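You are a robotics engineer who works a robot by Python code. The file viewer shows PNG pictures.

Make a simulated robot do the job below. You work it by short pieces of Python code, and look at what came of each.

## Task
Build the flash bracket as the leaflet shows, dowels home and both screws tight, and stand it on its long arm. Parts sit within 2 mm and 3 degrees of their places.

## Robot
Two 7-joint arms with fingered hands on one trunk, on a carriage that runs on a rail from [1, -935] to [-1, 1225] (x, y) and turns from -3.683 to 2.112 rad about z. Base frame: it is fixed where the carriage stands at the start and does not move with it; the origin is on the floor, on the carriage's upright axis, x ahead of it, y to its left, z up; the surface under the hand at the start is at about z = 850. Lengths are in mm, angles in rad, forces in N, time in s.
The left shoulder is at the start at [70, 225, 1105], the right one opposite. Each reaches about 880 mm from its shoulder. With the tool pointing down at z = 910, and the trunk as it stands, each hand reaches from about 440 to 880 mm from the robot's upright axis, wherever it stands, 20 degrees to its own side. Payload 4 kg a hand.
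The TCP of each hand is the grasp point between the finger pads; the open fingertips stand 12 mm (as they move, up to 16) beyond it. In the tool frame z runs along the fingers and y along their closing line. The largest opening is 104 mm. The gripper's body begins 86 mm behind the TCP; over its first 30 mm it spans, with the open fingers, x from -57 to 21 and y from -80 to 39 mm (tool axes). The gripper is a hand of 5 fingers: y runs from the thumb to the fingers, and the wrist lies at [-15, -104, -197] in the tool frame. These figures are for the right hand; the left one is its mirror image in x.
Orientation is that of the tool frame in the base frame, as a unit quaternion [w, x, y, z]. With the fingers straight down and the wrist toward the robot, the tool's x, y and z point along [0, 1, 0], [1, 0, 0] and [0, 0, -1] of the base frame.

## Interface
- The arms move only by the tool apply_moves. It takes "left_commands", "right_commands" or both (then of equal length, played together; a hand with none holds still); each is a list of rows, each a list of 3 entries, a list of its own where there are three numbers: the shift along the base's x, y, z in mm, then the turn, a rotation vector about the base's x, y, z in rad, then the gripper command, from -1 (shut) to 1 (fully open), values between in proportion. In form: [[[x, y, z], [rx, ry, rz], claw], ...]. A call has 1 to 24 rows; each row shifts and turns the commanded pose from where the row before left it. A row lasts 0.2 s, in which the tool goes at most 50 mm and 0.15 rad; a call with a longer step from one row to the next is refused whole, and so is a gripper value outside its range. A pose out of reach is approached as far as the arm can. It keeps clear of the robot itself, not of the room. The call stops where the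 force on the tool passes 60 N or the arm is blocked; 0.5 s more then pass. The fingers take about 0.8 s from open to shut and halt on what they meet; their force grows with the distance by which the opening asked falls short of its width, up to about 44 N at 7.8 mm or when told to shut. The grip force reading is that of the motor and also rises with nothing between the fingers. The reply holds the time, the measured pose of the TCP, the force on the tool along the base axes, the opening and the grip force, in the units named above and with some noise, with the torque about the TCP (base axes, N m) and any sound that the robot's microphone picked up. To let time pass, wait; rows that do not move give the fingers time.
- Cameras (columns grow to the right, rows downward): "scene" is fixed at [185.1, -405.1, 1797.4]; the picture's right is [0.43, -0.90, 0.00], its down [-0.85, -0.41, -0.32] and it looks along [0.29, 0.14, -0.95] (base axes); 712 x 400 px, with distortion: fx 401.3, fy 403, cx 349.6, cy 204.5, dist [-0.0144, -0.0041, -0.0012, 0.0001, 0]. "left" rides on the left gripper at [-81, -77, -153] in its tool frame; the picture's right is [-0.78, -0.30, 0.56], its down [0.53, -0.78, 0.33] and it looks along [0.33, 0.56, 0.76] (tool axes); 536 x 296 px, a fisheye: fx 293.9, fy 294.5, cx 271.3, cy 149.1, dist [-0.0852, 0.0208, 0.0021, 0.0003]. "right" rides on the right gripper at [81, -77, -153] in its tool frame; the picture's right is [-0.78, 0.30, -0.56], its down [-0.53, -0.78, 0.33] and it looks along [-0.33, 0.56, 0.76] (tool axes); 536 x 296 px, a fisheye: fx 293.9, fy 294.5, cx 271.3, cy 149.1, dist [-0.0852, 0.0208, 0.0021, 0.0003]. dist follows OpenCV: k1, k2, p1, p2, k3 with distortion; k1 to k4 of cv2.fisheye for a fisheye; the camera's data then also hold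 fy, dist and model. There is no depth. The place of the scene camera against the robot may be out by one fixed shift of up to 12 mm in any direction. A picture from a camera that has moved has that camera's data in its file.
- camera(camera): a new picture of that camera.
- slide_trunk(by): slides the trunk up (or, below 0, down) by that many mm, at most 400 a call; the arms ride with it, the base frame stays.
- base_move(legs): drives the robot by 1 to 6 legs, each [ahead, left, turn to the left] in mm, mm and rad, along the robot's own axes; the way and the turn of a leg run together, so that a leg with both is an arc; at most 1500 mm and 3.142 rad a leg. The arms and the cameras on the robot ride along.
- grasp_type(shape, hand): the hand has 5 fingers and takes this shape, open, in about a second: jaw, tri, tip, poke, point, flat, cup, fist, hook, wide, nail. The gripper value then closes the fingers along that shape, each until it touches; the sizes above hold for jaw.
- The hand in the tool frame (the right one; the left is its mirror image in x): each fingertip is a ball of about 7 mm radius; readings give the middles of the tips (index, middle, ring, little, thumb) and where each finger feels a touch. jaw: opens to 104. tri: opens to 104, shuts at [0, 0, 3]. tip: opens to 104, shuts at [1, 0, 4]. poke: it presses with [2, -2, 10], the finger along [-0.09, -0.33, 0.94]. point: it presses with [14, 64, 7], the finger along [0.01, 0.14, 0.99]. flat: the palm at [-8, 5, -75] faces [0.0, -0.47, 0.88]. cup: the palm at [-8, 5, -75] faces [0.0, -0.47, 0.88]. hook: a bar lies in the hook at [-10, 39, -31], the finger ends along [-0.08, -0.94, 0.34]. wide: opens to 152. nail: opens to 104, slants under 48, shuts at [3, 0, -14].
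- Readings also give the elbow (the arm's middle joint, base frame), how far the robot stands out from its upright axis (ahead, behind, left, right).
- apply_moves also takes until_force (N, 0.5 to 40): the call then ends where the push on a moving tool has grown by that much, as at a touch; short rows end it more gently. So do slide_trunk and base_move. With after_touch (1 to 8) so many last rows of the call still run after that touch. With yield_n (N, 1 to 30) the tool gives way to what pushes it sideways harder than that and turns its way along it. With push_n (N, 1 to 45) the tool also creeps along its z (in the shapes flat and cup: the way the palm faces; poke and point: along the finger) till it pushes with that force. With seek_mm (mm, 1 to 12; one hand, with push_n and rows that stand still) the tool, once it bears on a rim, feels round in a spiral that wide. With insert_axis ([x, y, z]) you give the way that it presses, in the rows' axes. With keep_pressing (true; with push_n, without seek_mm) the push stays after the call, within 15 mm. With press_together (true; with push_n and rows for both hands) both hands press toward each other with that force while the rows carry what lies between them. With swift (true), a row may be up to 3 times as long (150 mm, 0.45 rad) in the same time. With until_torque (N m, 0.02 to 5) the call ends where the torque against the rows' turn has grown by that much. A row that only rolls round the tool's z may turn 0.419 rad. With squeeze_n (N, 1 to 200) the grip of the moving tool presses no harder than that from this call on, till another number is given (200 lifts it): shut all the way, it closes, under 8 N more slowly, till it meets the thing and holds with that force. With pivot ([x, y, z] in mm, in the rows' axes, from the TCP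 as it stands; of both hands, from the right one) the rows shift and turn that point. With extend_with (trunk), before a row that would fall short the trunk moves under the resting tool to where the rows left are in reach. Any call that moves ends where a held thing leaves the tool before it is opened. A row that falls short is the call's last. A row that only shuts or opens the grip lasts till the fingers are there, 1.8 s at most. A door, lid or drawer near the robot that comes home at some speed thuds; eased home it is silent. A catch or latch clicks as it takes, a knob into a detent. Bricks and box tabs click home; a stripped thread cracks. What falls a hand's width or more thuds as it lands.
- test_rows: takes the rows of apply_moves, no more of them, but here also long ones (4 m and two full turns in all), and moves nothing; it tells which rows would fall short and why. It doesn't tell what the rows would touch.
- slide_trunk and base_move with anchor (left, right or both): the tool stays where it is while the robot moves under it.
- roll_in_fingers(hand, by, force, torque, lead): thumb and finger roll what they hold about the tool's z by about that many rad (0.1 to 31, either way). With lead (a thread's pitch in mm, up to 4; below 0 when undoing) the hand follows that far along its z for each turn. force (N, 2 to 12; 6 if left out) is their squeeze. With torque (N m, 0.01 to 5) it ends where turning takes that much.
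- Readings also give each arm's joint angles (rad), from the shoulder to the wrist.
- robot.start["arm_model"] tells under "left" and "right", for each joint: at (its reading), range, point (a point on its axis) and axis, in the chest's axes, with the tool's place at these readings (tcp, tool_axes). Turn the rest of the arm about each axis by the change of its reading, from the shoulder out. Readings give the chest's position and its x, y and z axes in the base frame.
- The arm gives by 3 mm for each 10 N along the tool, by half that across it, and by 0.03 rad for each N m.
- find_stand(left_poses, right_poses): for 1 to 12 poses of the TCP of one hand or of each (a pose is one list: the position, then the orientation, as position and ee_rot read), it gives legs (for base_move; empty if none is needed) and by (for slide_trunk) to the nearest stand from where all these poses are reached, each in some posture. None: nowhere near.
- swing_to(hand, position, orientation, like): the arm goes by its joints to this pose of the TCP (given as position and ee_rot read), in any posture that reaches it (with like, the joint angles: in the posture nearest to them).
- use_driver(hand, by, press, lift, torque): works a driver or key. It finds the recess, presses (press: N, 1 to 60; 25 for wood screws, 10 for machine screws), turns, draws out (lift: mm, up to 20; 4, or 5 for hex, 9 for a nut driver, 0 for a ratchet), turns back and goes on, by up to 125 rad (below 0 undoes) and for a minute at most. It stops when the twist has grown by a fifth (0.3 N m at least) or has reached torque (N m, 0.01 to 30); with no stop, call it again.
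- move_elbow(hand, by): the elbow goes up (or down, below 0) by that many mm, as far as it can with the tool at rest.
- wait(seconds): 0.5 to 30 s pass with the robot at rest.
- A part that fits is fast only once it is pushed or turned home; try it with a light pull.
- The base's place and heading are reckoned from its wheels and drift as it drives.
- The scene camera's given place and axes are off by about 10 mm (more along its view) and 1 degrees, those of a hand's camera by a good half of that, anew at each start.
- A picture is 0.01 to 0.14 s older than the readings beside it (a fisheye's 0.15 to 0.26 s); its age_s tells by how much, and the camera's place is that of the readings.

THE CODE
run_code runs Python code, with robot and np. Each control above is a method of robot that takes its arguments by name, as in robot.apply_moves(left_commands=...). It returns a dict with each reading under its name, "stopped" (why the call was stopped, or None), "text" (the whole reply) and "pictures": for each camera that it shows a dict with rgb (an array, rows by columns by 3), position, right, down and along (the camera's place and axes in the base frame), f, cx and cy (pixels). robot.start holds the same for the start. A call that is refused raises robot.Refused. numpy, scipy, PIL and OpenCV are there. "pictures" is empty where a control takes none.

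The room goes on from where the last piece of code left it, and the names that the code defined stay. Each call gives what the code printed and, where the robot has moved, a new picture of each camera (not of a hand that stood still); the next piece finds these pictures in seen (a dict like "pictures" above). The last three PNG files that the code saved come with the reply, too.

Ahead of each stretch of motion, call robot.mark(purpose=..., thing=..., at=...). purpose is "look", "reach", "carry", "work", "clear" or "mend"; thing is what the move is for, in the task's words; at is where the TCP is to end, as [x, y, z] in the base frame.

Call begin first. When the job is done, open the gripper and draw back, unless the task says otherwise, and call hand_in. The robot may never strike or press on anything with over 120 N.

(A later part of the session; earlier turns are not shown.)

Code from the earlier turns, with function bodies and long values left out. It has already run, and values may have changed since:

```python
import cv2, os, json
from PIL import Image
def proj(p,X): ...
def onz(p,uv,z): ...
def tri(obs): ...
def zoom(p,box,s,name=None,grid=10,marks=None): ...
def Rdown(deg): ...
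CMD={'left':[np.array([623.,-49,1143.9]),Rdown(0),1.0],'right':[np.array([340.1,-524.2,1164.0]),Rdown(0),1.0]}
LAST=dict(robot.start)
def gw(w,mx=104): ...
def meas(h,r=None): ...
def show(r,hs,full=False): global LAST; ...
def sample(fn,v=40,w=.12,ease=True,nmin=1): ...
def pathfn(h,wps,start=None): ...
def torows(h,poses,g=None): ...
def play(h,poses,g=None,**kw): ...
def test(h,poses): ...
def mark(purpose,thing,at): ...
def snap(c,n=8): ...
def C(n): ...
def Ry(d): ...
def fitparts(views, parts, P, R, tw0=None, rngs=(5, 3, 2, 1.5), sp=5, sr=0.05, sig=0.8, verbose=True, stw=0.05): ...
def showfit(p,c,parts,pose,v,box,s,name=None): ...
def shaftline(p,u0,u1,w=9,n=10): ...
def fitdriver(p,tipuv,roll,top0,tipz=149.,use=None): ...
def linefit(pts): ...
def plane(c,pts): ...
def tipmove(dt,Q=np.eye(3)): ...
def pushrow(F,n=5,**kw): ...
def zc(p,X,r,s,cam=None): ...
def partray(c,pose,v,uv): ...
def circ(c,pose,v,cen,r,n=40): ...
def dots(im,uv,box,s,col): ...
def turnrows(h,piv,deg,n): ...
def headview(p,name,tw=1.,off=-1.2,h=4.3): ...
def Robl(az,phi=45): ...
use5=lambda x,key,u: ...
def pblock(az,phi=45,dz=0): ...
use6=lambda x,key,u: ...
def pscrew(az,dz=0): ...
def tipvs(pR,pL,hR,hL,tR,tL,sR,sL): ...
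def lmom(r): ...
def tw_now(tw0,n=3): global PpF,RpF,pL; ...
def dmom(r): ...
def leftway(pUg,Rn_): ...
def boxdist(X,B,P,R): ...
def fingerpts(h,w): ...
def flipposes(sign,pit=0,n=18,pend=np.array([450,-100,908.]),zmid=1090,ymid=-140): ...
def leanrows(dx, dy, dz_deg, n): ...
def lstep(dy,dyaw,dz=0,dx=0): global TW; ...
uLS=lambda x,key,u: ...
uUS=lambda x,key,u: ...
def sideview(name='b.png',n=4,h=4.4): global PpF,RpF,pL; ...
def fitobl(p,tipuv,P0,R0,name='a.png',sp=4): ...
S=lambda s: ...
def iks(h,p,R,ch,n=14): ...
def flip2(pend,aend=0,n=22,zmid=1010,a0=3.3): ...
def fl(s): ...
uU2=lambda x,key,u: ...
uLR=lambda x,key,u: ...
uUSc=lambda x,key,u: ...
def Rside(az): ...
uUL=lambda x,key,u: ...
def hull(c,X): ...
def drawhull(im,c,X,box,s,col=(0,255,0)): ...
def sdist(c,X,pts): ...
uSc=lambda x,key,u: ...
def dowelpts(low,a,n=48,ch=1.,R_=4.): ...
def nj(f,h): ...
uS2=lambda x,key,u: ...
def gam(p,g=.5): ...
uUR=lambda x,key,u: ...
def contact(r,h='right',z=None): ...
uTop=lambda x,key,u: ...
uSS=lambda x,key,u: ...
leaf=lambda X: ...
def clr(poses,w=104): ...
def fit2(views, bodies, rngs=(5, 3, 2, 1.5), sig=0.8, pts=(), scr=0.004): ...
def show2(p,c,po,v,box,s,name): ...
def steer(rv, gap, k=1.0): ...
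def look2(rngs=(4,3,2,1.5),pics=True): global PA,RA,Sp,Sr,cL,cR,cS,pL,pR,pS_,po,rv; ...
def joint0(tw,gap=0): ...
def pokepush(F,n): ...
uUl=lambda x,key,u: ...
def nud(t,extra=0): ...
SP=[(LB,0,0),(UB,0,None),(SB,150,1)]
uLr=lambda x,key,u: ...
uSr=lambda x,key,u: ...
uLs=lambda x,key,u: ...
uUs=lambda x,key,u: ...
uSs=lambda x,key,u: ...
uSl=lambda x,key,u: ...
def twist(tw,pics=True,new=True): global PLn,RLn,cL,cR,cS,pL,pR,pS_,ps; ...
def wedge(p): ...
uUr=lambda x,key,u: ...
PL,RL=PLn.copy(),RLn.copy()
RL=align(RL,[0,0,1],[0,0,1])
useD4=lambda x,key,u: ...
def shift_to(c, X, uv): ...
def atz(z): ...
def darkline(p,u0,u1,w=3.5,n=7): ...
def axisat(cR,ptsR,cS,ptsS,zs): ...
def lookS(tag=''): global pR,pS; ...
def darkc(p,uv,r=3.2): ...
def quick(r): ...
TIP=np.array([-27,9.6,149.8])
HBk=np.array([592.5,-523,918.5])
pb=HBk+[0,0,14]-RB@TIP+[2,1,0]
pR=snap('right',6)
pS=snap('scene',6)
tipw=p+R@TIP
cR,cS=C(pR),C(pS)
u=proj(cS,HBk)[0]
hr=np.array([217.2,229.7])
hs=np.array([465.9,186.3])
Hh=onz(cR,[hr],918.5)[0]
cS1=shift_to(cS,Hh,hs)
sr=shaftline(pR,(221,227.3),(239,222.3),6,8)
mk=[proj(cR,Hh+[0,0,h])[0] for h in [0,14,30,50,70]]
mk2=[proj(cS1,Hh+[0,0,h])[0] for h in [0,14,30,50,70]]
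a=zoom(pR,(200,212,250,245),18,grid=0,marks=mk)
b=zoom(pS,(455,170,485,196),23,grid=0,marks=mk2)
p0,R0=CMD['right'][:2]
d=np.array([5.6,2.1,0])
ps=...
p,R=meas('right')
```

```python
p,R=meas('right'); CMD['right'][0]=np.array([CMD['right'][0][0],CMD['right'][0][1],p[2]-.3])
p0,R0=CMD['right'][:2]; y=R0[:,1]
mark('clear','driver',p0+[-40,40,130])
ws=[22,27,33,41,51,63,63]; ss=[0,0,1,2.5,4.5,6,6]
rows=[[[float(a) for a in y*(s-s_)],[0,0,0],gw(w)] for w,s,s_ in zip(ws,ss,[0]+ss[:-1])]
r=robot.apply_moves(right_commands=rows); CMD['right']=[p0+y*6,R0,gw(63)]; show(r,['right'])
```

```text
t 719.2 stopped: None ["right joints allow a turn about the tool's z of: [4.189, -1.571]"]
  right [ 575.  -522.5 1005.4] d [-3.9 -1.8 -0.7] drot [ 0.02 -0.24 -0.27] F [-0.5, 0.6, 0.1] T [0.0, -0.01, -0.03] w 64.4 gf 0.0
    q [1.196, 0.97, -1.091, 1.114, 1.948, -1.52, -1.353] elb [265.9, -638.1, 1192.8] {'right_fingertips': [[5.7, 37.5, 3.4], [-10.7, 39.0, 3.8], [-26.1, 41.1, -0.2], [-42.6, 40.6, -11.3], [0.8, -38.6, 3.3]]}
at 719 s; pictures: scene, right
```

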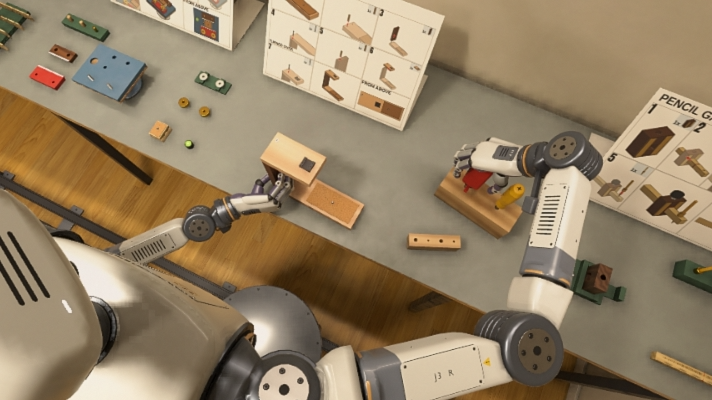

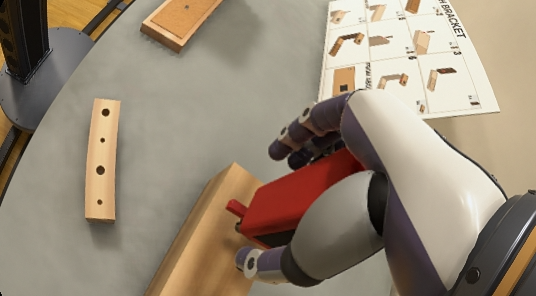

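```python
p0,R0=CMD['right'][:2]
Rr=Rdown(70)
psR=sample(pathfn('right',[(p0+[0,0,45],R0),(p0+[0,0,92],R0),([520,-500,1118],Rdown(75)),([470,-470,1120],Rr)]),30,.1)
test('right',psR)
l0,RL0_=CMD['left'][:2]
for tgt,Rt in [([350,-75,935],RL0_),([360,-60,960],RL0_),([350,-40,990],Ry(10)@RL0_)]:
    psL=sample(pathfn('left',[(l0+[-35,0,1],RL0_),(l0+[-65,2,5],RL0_),(tgt,Rt)]),25,.1); test('left',psL)
print(LAST['left_joint angles'],LAST['left_elbow'],LAST['left_force'],LAST['left_fingertips'])
```

```text
every row is in reach
right fingertips at the last pose, as now bent (base frame): [[475.0, -434.0, 1116.0], [491.0, -439.0, 1116.0], [507.0, -442.0, 1120.0], [522.0, -448.0, 1132.0], [454.0, -508.0, 1117.0]]
every row is in reach
left fingertips at the last pose, as now bent (base frame): [[358.0, -84.0, 934.0], [358.0, -85.0, 951.0], [354.0, -85.0, 967.0], [339.0, -84.0, 980.0], [357.0, -58.0, 940.0]]
every row is in reach
left fingertips at the last pose, as now bent (base frame): [[368.0, -69.0, 959.0], [368.0, -70.0, 976.0], [364.0, -70.0, 992.0], [349.0, -69.0, 1006.0], [367.0, -43.0, 965.0]]
left hand would fall short: row 9 (row 9: joint 4 at its end (1 is at the shoulder); short by 8.0 mm and 0.017 rad; the last pose is in reach with the trunk moved by 50.0 mm; with extend_with the robot looks for a place from which the rows are in reach)
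left fingertips at the last pose, as now bent (base frame): [[357.0, -49.0, 988.0], [360.0, -50.0, 1005.0], [358.0, -50.0, 1021.0], [347.0, -49.0, 1037.0], [357.0, -23.0, 995.0]]
[-0.278, 0.365, -0.586, 1.995, 1.047, 0.023, -2.513] [-3.6, 196.3, 944.7] [0.2, 0.2, 0.2] [[-6.1, 11.9, 3.7], [11.0, 10.4, 4.0], [26.2, 10.9, 0.3], [41.4, 9.7, -14.1], [0.0, -15.3, 3.1]]
at 719 s; pictures: scene
```

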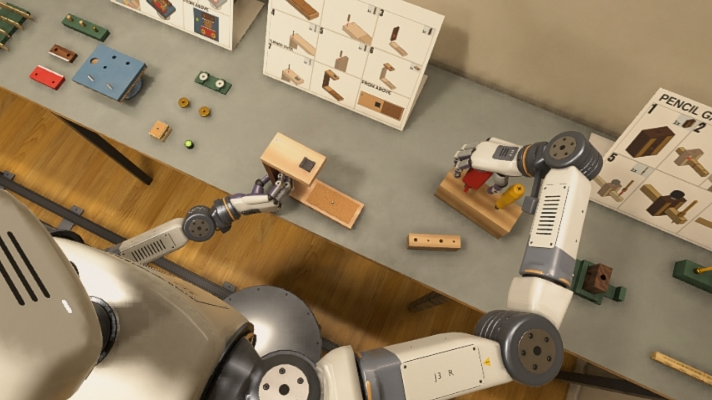

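```python
mark('clear','flash bracket',psR[-1][0])
rr=torows('right',psR); n=len(rr)
wl=[6,12,18,26,36,48,58]+[58]*(n-7)
rl=[[[0,0,0],[0,0,0],gw(w)] for w in wl]
r=robot.apply_moves(right_commands=rr,left_commands=rl)
CMD['right']=[np.array(psR[-1][0]),psR[-1][1],rr[-1][2]]; CMD['left'][2]=gw(58); show(r,['right','left'])
```

```text
t 721.7 stopped: None ["left joints allow a turn about the tool's z of: [0.524, -6.283]", "right joints allow a turn about the tool's z of: [3.491, -2.443]"]
  right [ 466.4 -471.1 1119.1] d [-3.6 -1.1 -0.9] drot [-0.04 -0.23 -0.39] F [-0.5, -0.3, 0.7] T [-0.02, -0.01, 0.0] w 64.3 gf 0.0
    q [1.236, 1.358, -1.005, 1.84, 2.002, -1.337, -0.752] elb [155.9, -695.2, 1238.8] {'right_fingertips': [[5.7, 37.5, 3.4], [-10.7, 39.0, 3.8], [-27.4, 39.2, 0.2], [-42.6, 40.6, -11.3], [0.8, -38.6, 3.3]]}
  left [ 448.7 -104.3  907.7] d [3.7 1.8 5.1] drot [-0.02  0.26  0.1 ] F [0.6, -0.3, 1.0] T [0.0, 0.02, -0.04] w 57.3 gf 0.0
    q [-0.281, 0.36, -0.581, 1.998, 1.047, 0.019, -2.515] elb [-3.5, 193.4, 941.4] {'left_fingertips': [[-5.4, 36.6, 4.4], [10.5, 36.0, 3.9], [27.3, 35.7, -0.1], [41.8, 38.6, -12.6], [-0.7, -37.2, 3.3]]}
at 722 s; pictures: scene, right, left
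```

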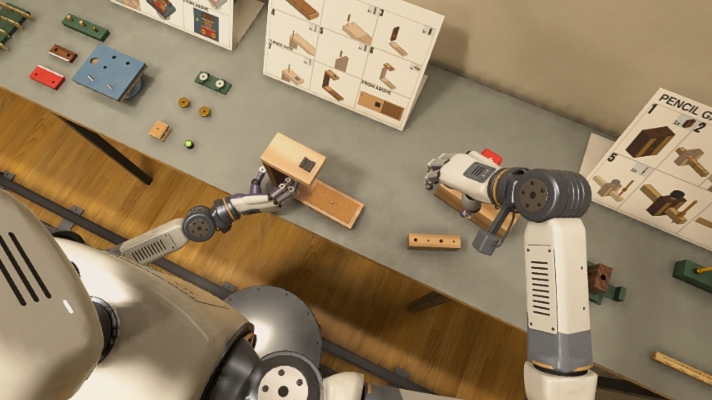

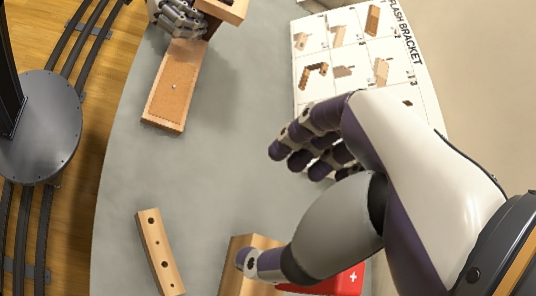

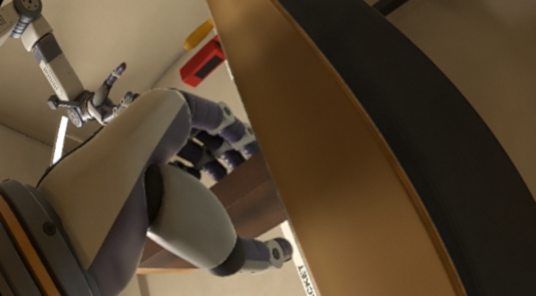

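```python
l0,RL0_=CMD['left'][:2]
psL=sample(pathfn('left',[(l0+[-35,0,1],RL0_),(l0+[-65,2,5],RL0_),([355,-60,958],RL0_)]),25,.1)
mark('clear','flash bracket',psL[-1][0])
g=[gw(58)]*3+list(np.linspace(gw(66),1,len(psL)-3))
r=play('left',psL,g=g)
pR=snap('right',8); pL=snap('left',12); pS=snap('scene',10)
Image.fromarray(cv2.resize(gam(pL['rgb'],.7) if False else pL['rgb'],None,fx=2.5,fy=2.5,interpolation=cv2.INTER_CUBIC)).save('a.png')
Image.fromarray(zoom(pS,(230,110,560,270),4.5,grid=0)).save('b.png')
```

```text
t 723.7 stopped: None ["left joints allow a turn about the tool's z of: [0.698, -4.189]"]
  left [357.9 -59.2 963.5] d [2.9 0.8 5.5] drot [0.07 0.42 0.02] F [-0.4, -0.5, 0.4] T [-0.02, 0.01, -0.02] w 102.8 gf 0.2
    q [-0.616, 0.517, -0.476, 2.327, 0.997, 0.044, -2.499] elb [-88.7, 242.1, 1001.8] {'left_fingertips': [[-6.6, 54.0, 3.5], [11.3, 58.7, 4.3], [28.5, 60.9, 0.1], [42.2, 56.0, -17.3], [-0.1, -60.4, 2.4]]}
at 724 s; pictures: scene, left, a.png, b.png
```

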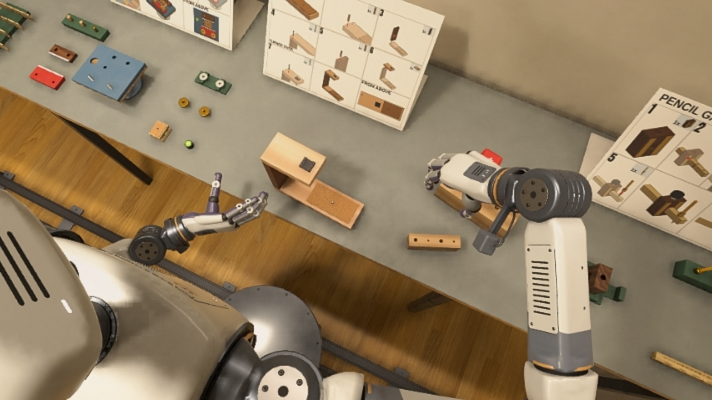

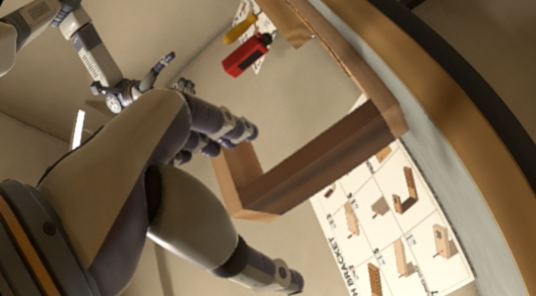

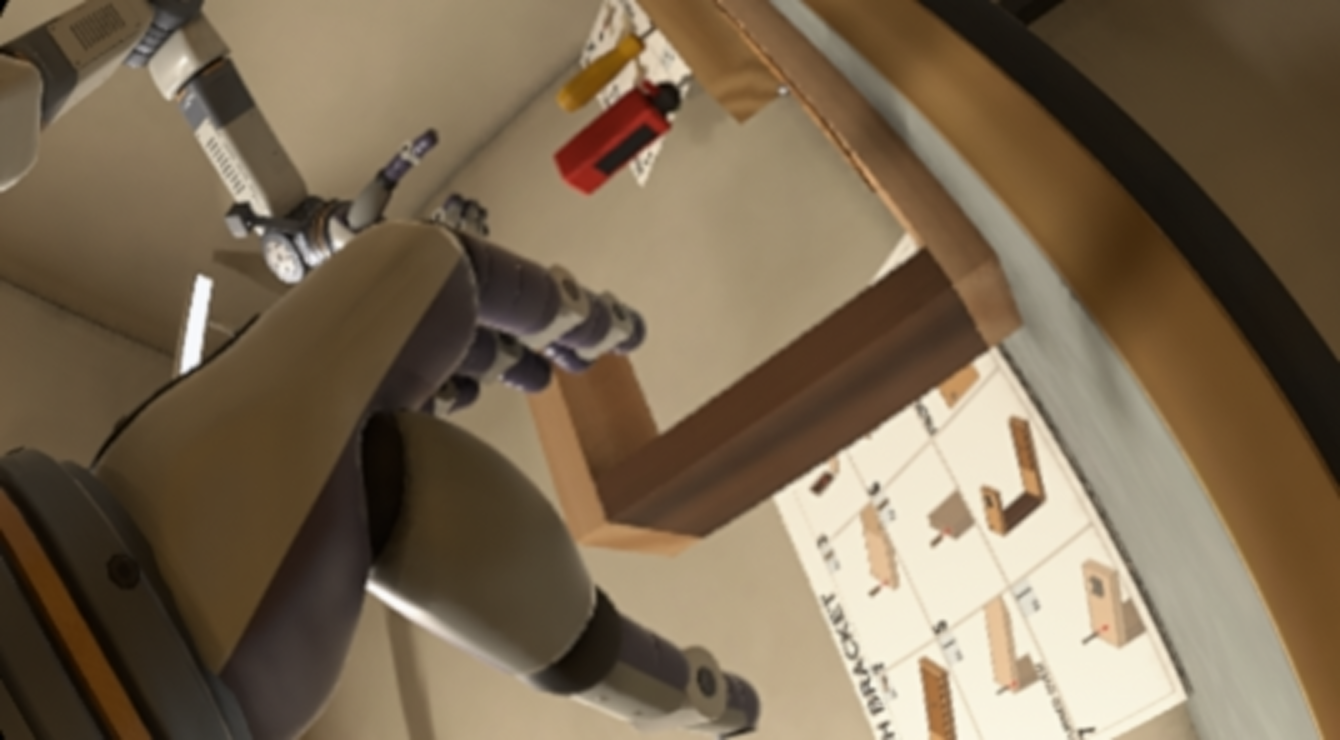

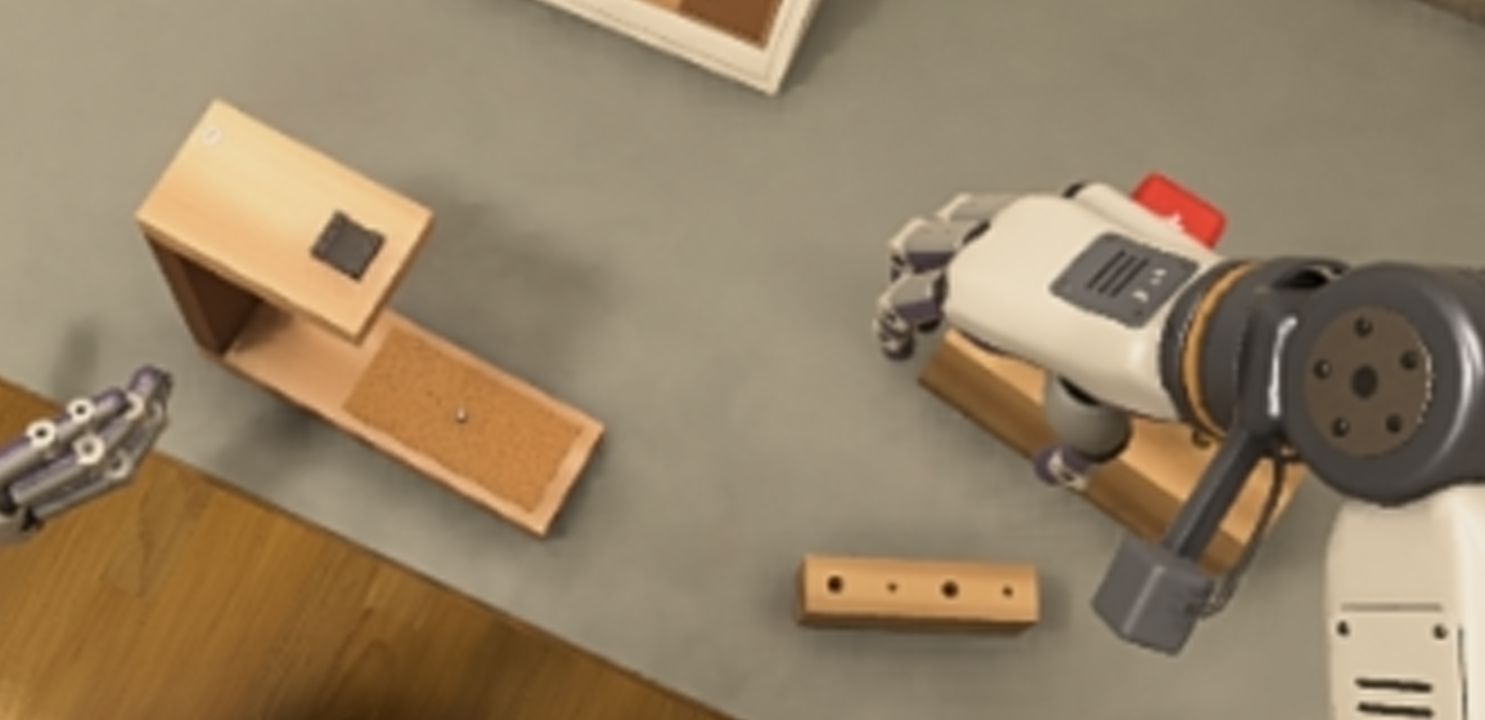

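```python
print(SP)
s0=robot.start['pictures']['scene']['rgb']
Image.fromarray(np.vstack([cv2.resize(s0,None,fx=2,fy=2,interpolation=cv2.INTER_CUBIC),cv2.resize(pS['rgb'],None,fx=2,fy=2,interpolation=cv2.INTER_CUBIC)])).save('a.png')
g=(np.clip(pL['rgb']/255*1.7,0,1)**.8*255).astype(np.uint8)
a=zoom(g,(205,165,300,230),8,grid=0); b=zoom(g,(345,80,425,145),8,grid=0)
Image.fromarray(np.hstack([a,b])).save('b.png')
Image.fromarray(zoom(pS,(255,0,455,135),6,grid=0)).save('c.png')
```

```text
[((array([ -9., -35., -18.]), array([211.,  35.,   0.])), 0, 0), ((array([ -9., -35.,   0.]), array([  9.,  35., 150.])), 0, None), ((array([ -9., -35.,   0.]), array([111.,  35.,  18.])), 150, 1)]
at 724 s; pictures: a.png, b.png, c.png
```

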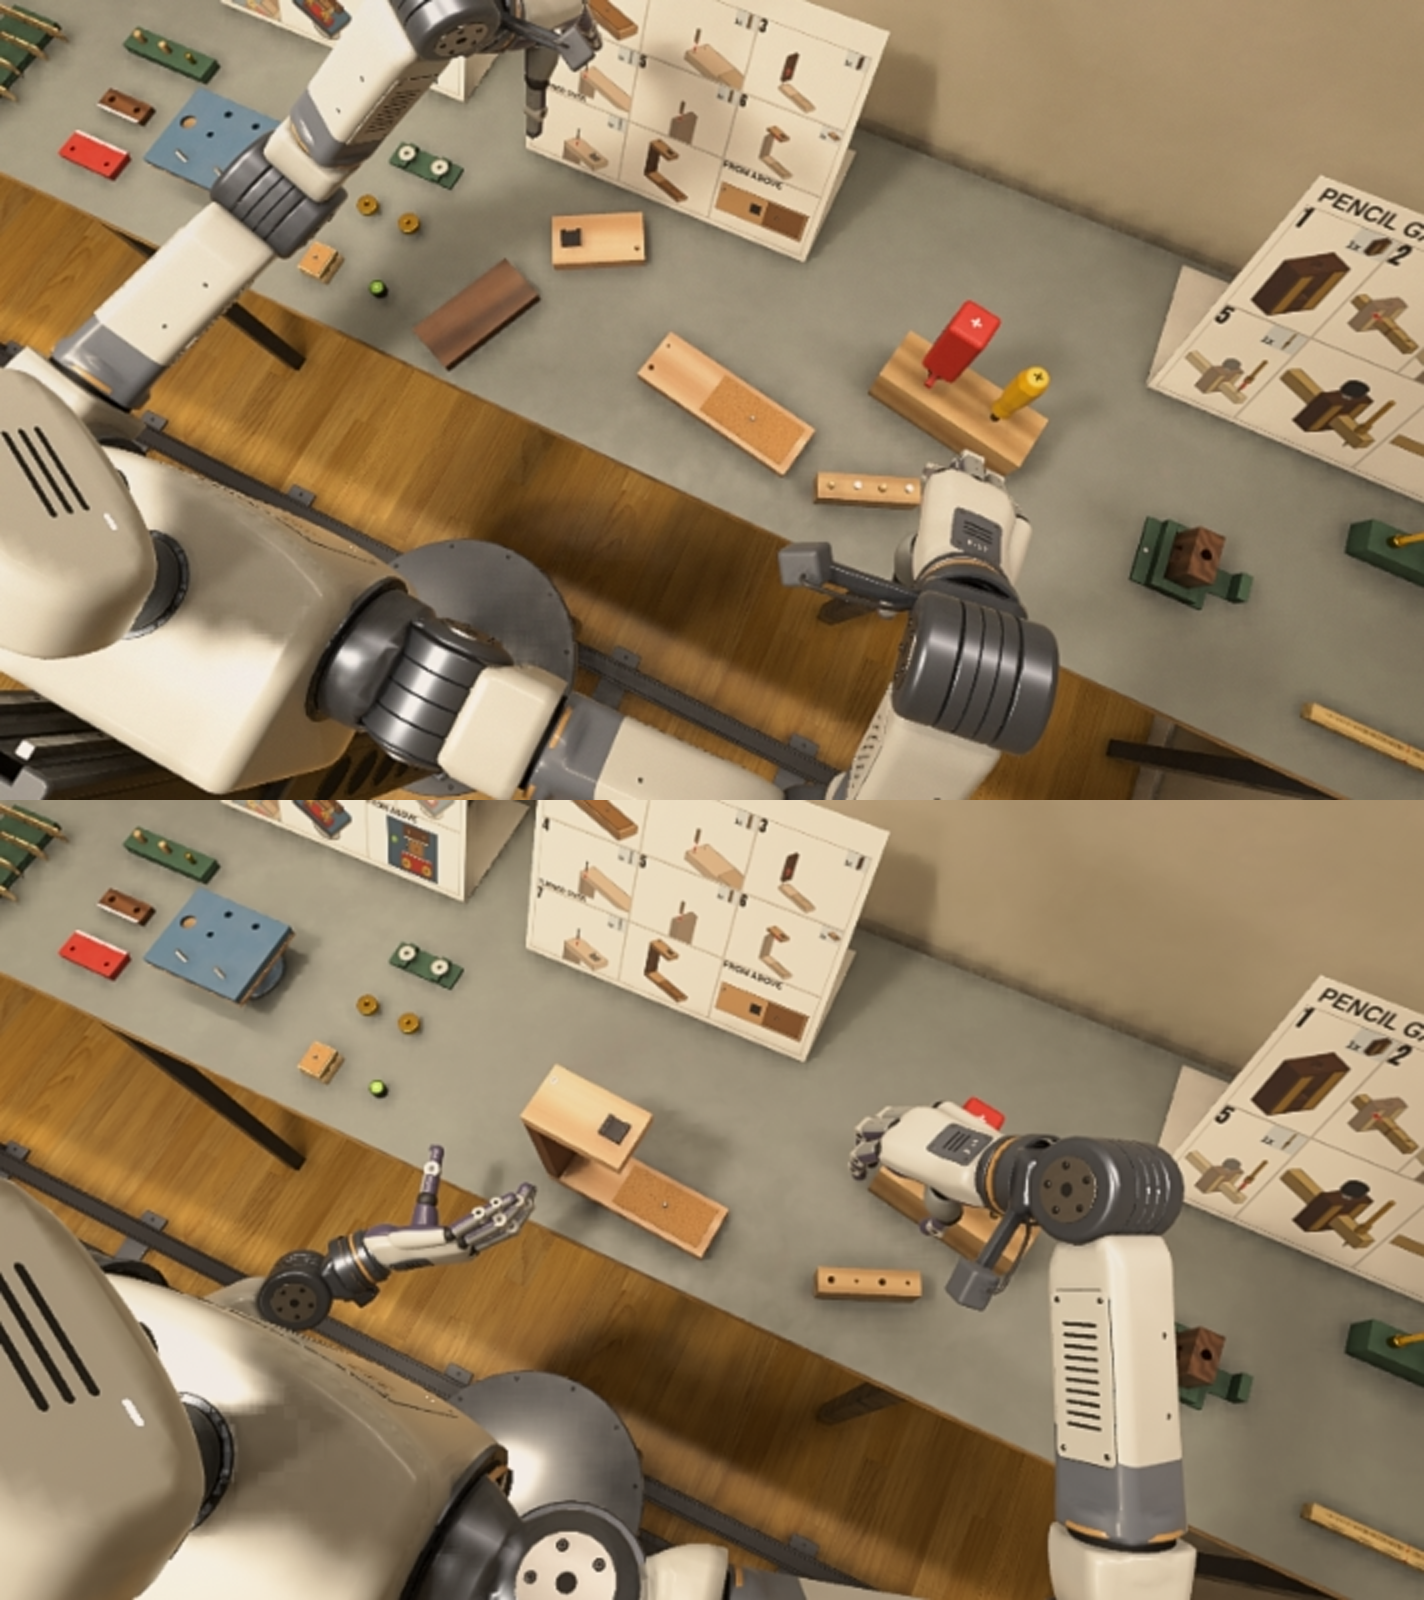

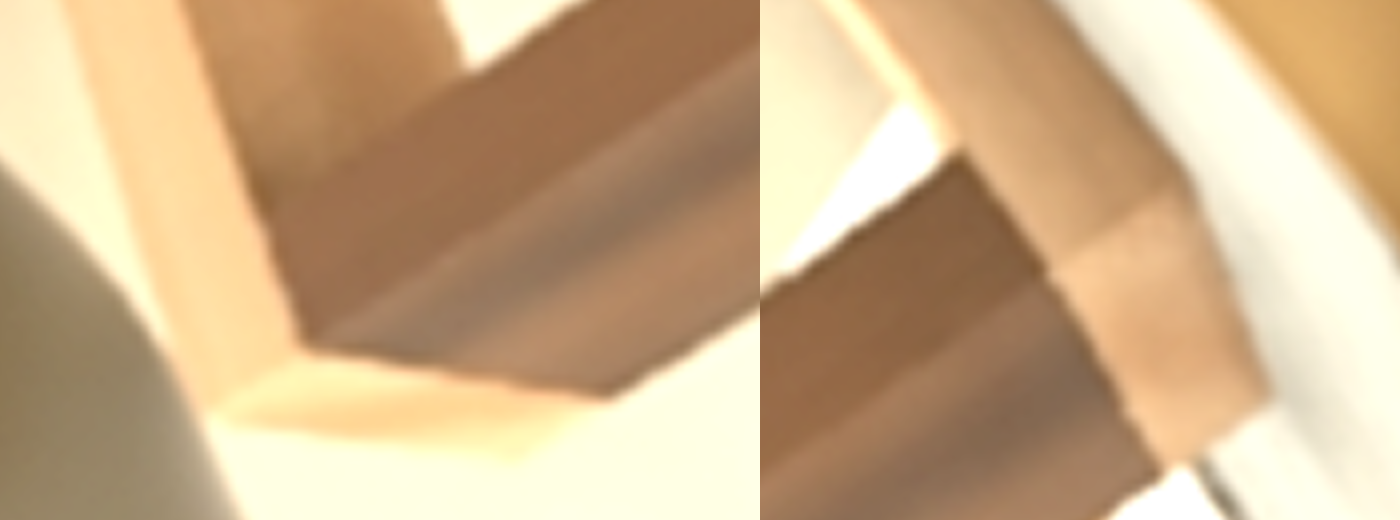

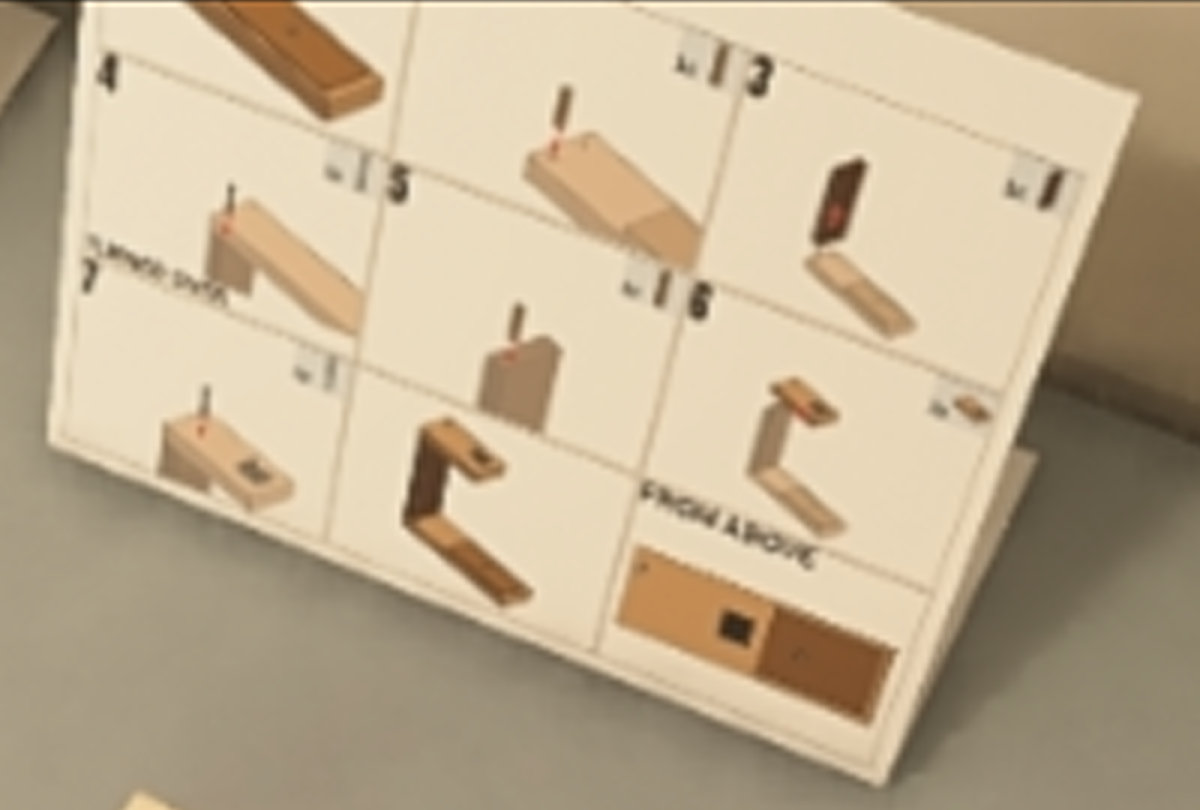

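```python
cS=C(pS); cL=C(pL); cR=C(pR)
(PLn,RLn),ps=fitparts([(cS,pS['rgb'],[uLs,uUs,uSs],3.)],SP,PL,RL,tw0=[0,0],rngs=(5,3,2,1.5),sr=.02,stw=.05)
print(PLn,np.degrees(np.arctan2(RLn[1,0],RLn[0,0])),RLn[:,2])
showfit(pS,cS,SP,ps,0,(245,115,375,240),7,'a.png')
hd=proj(cS,[ps(2,0)[0]+ps(2,0)[1]@[0,18,18]]); print(hd)
Image.fromarray(zoom(pS,(262,127,292,152),24,grid=0)).save('b.png')
```

```text
d [-0.18  0.98  0.48] deg [ 0.53  0.09 -1.12] sd [0.21 0.25 0.81] twist [-1.49 -1.18] sd [0.79 0.82] cam [array([-0.1,  0.4,  0.2])]
[(0, 0, 223, 0.19), (0, 1, 79, 0.16), (0, 2, 217, 0.05)]
[ 448.599 -102.633  868.083] -92.46870888685365 [ 0.002 -0.009  1.   ]
[[276.641 139.673]]
at 724 s; pictures: a.png, b.png
```

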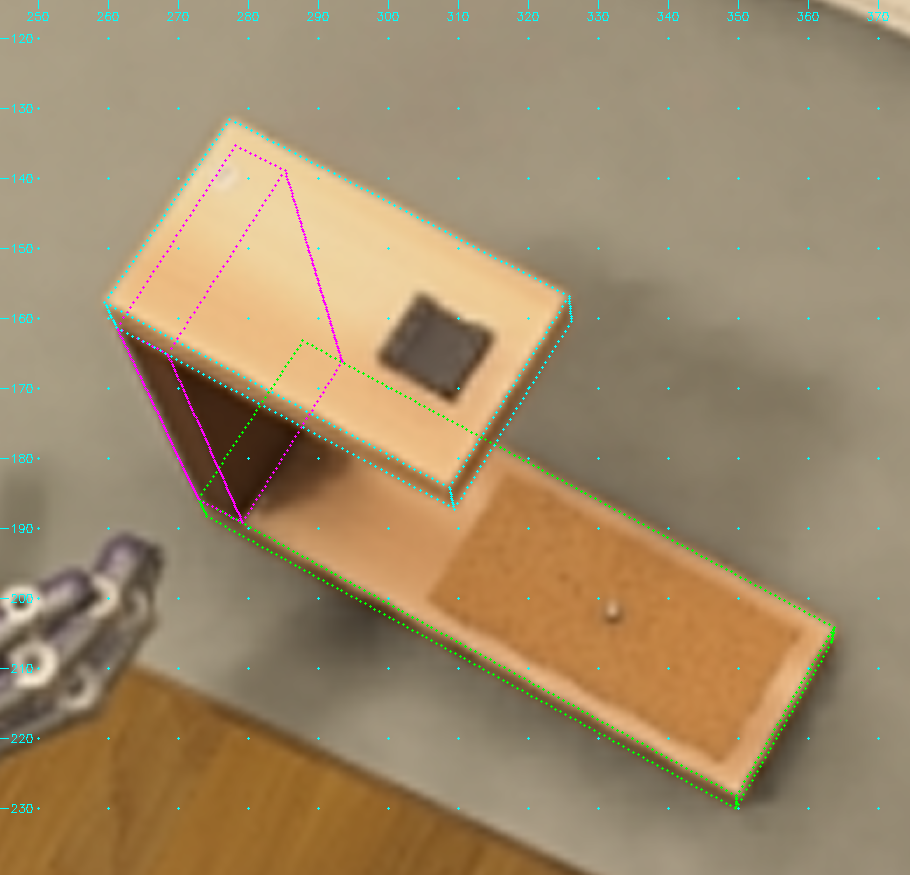

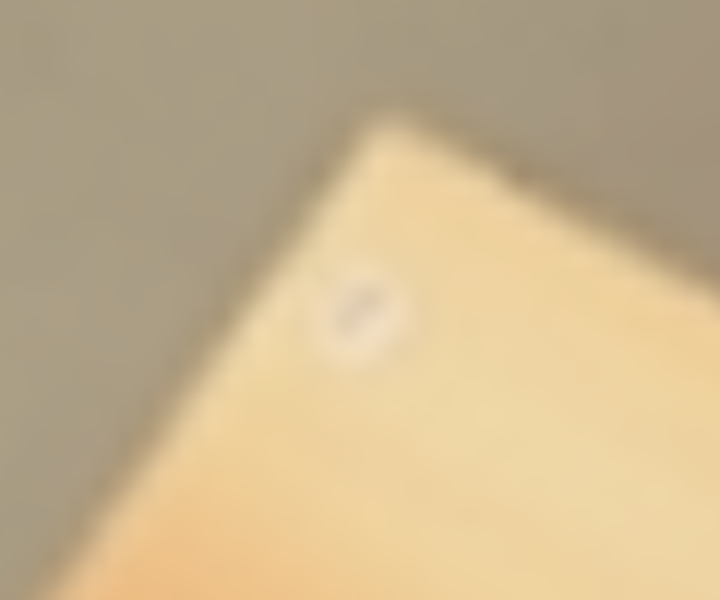

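Request:
hand_in()

```text
Handed in.
```

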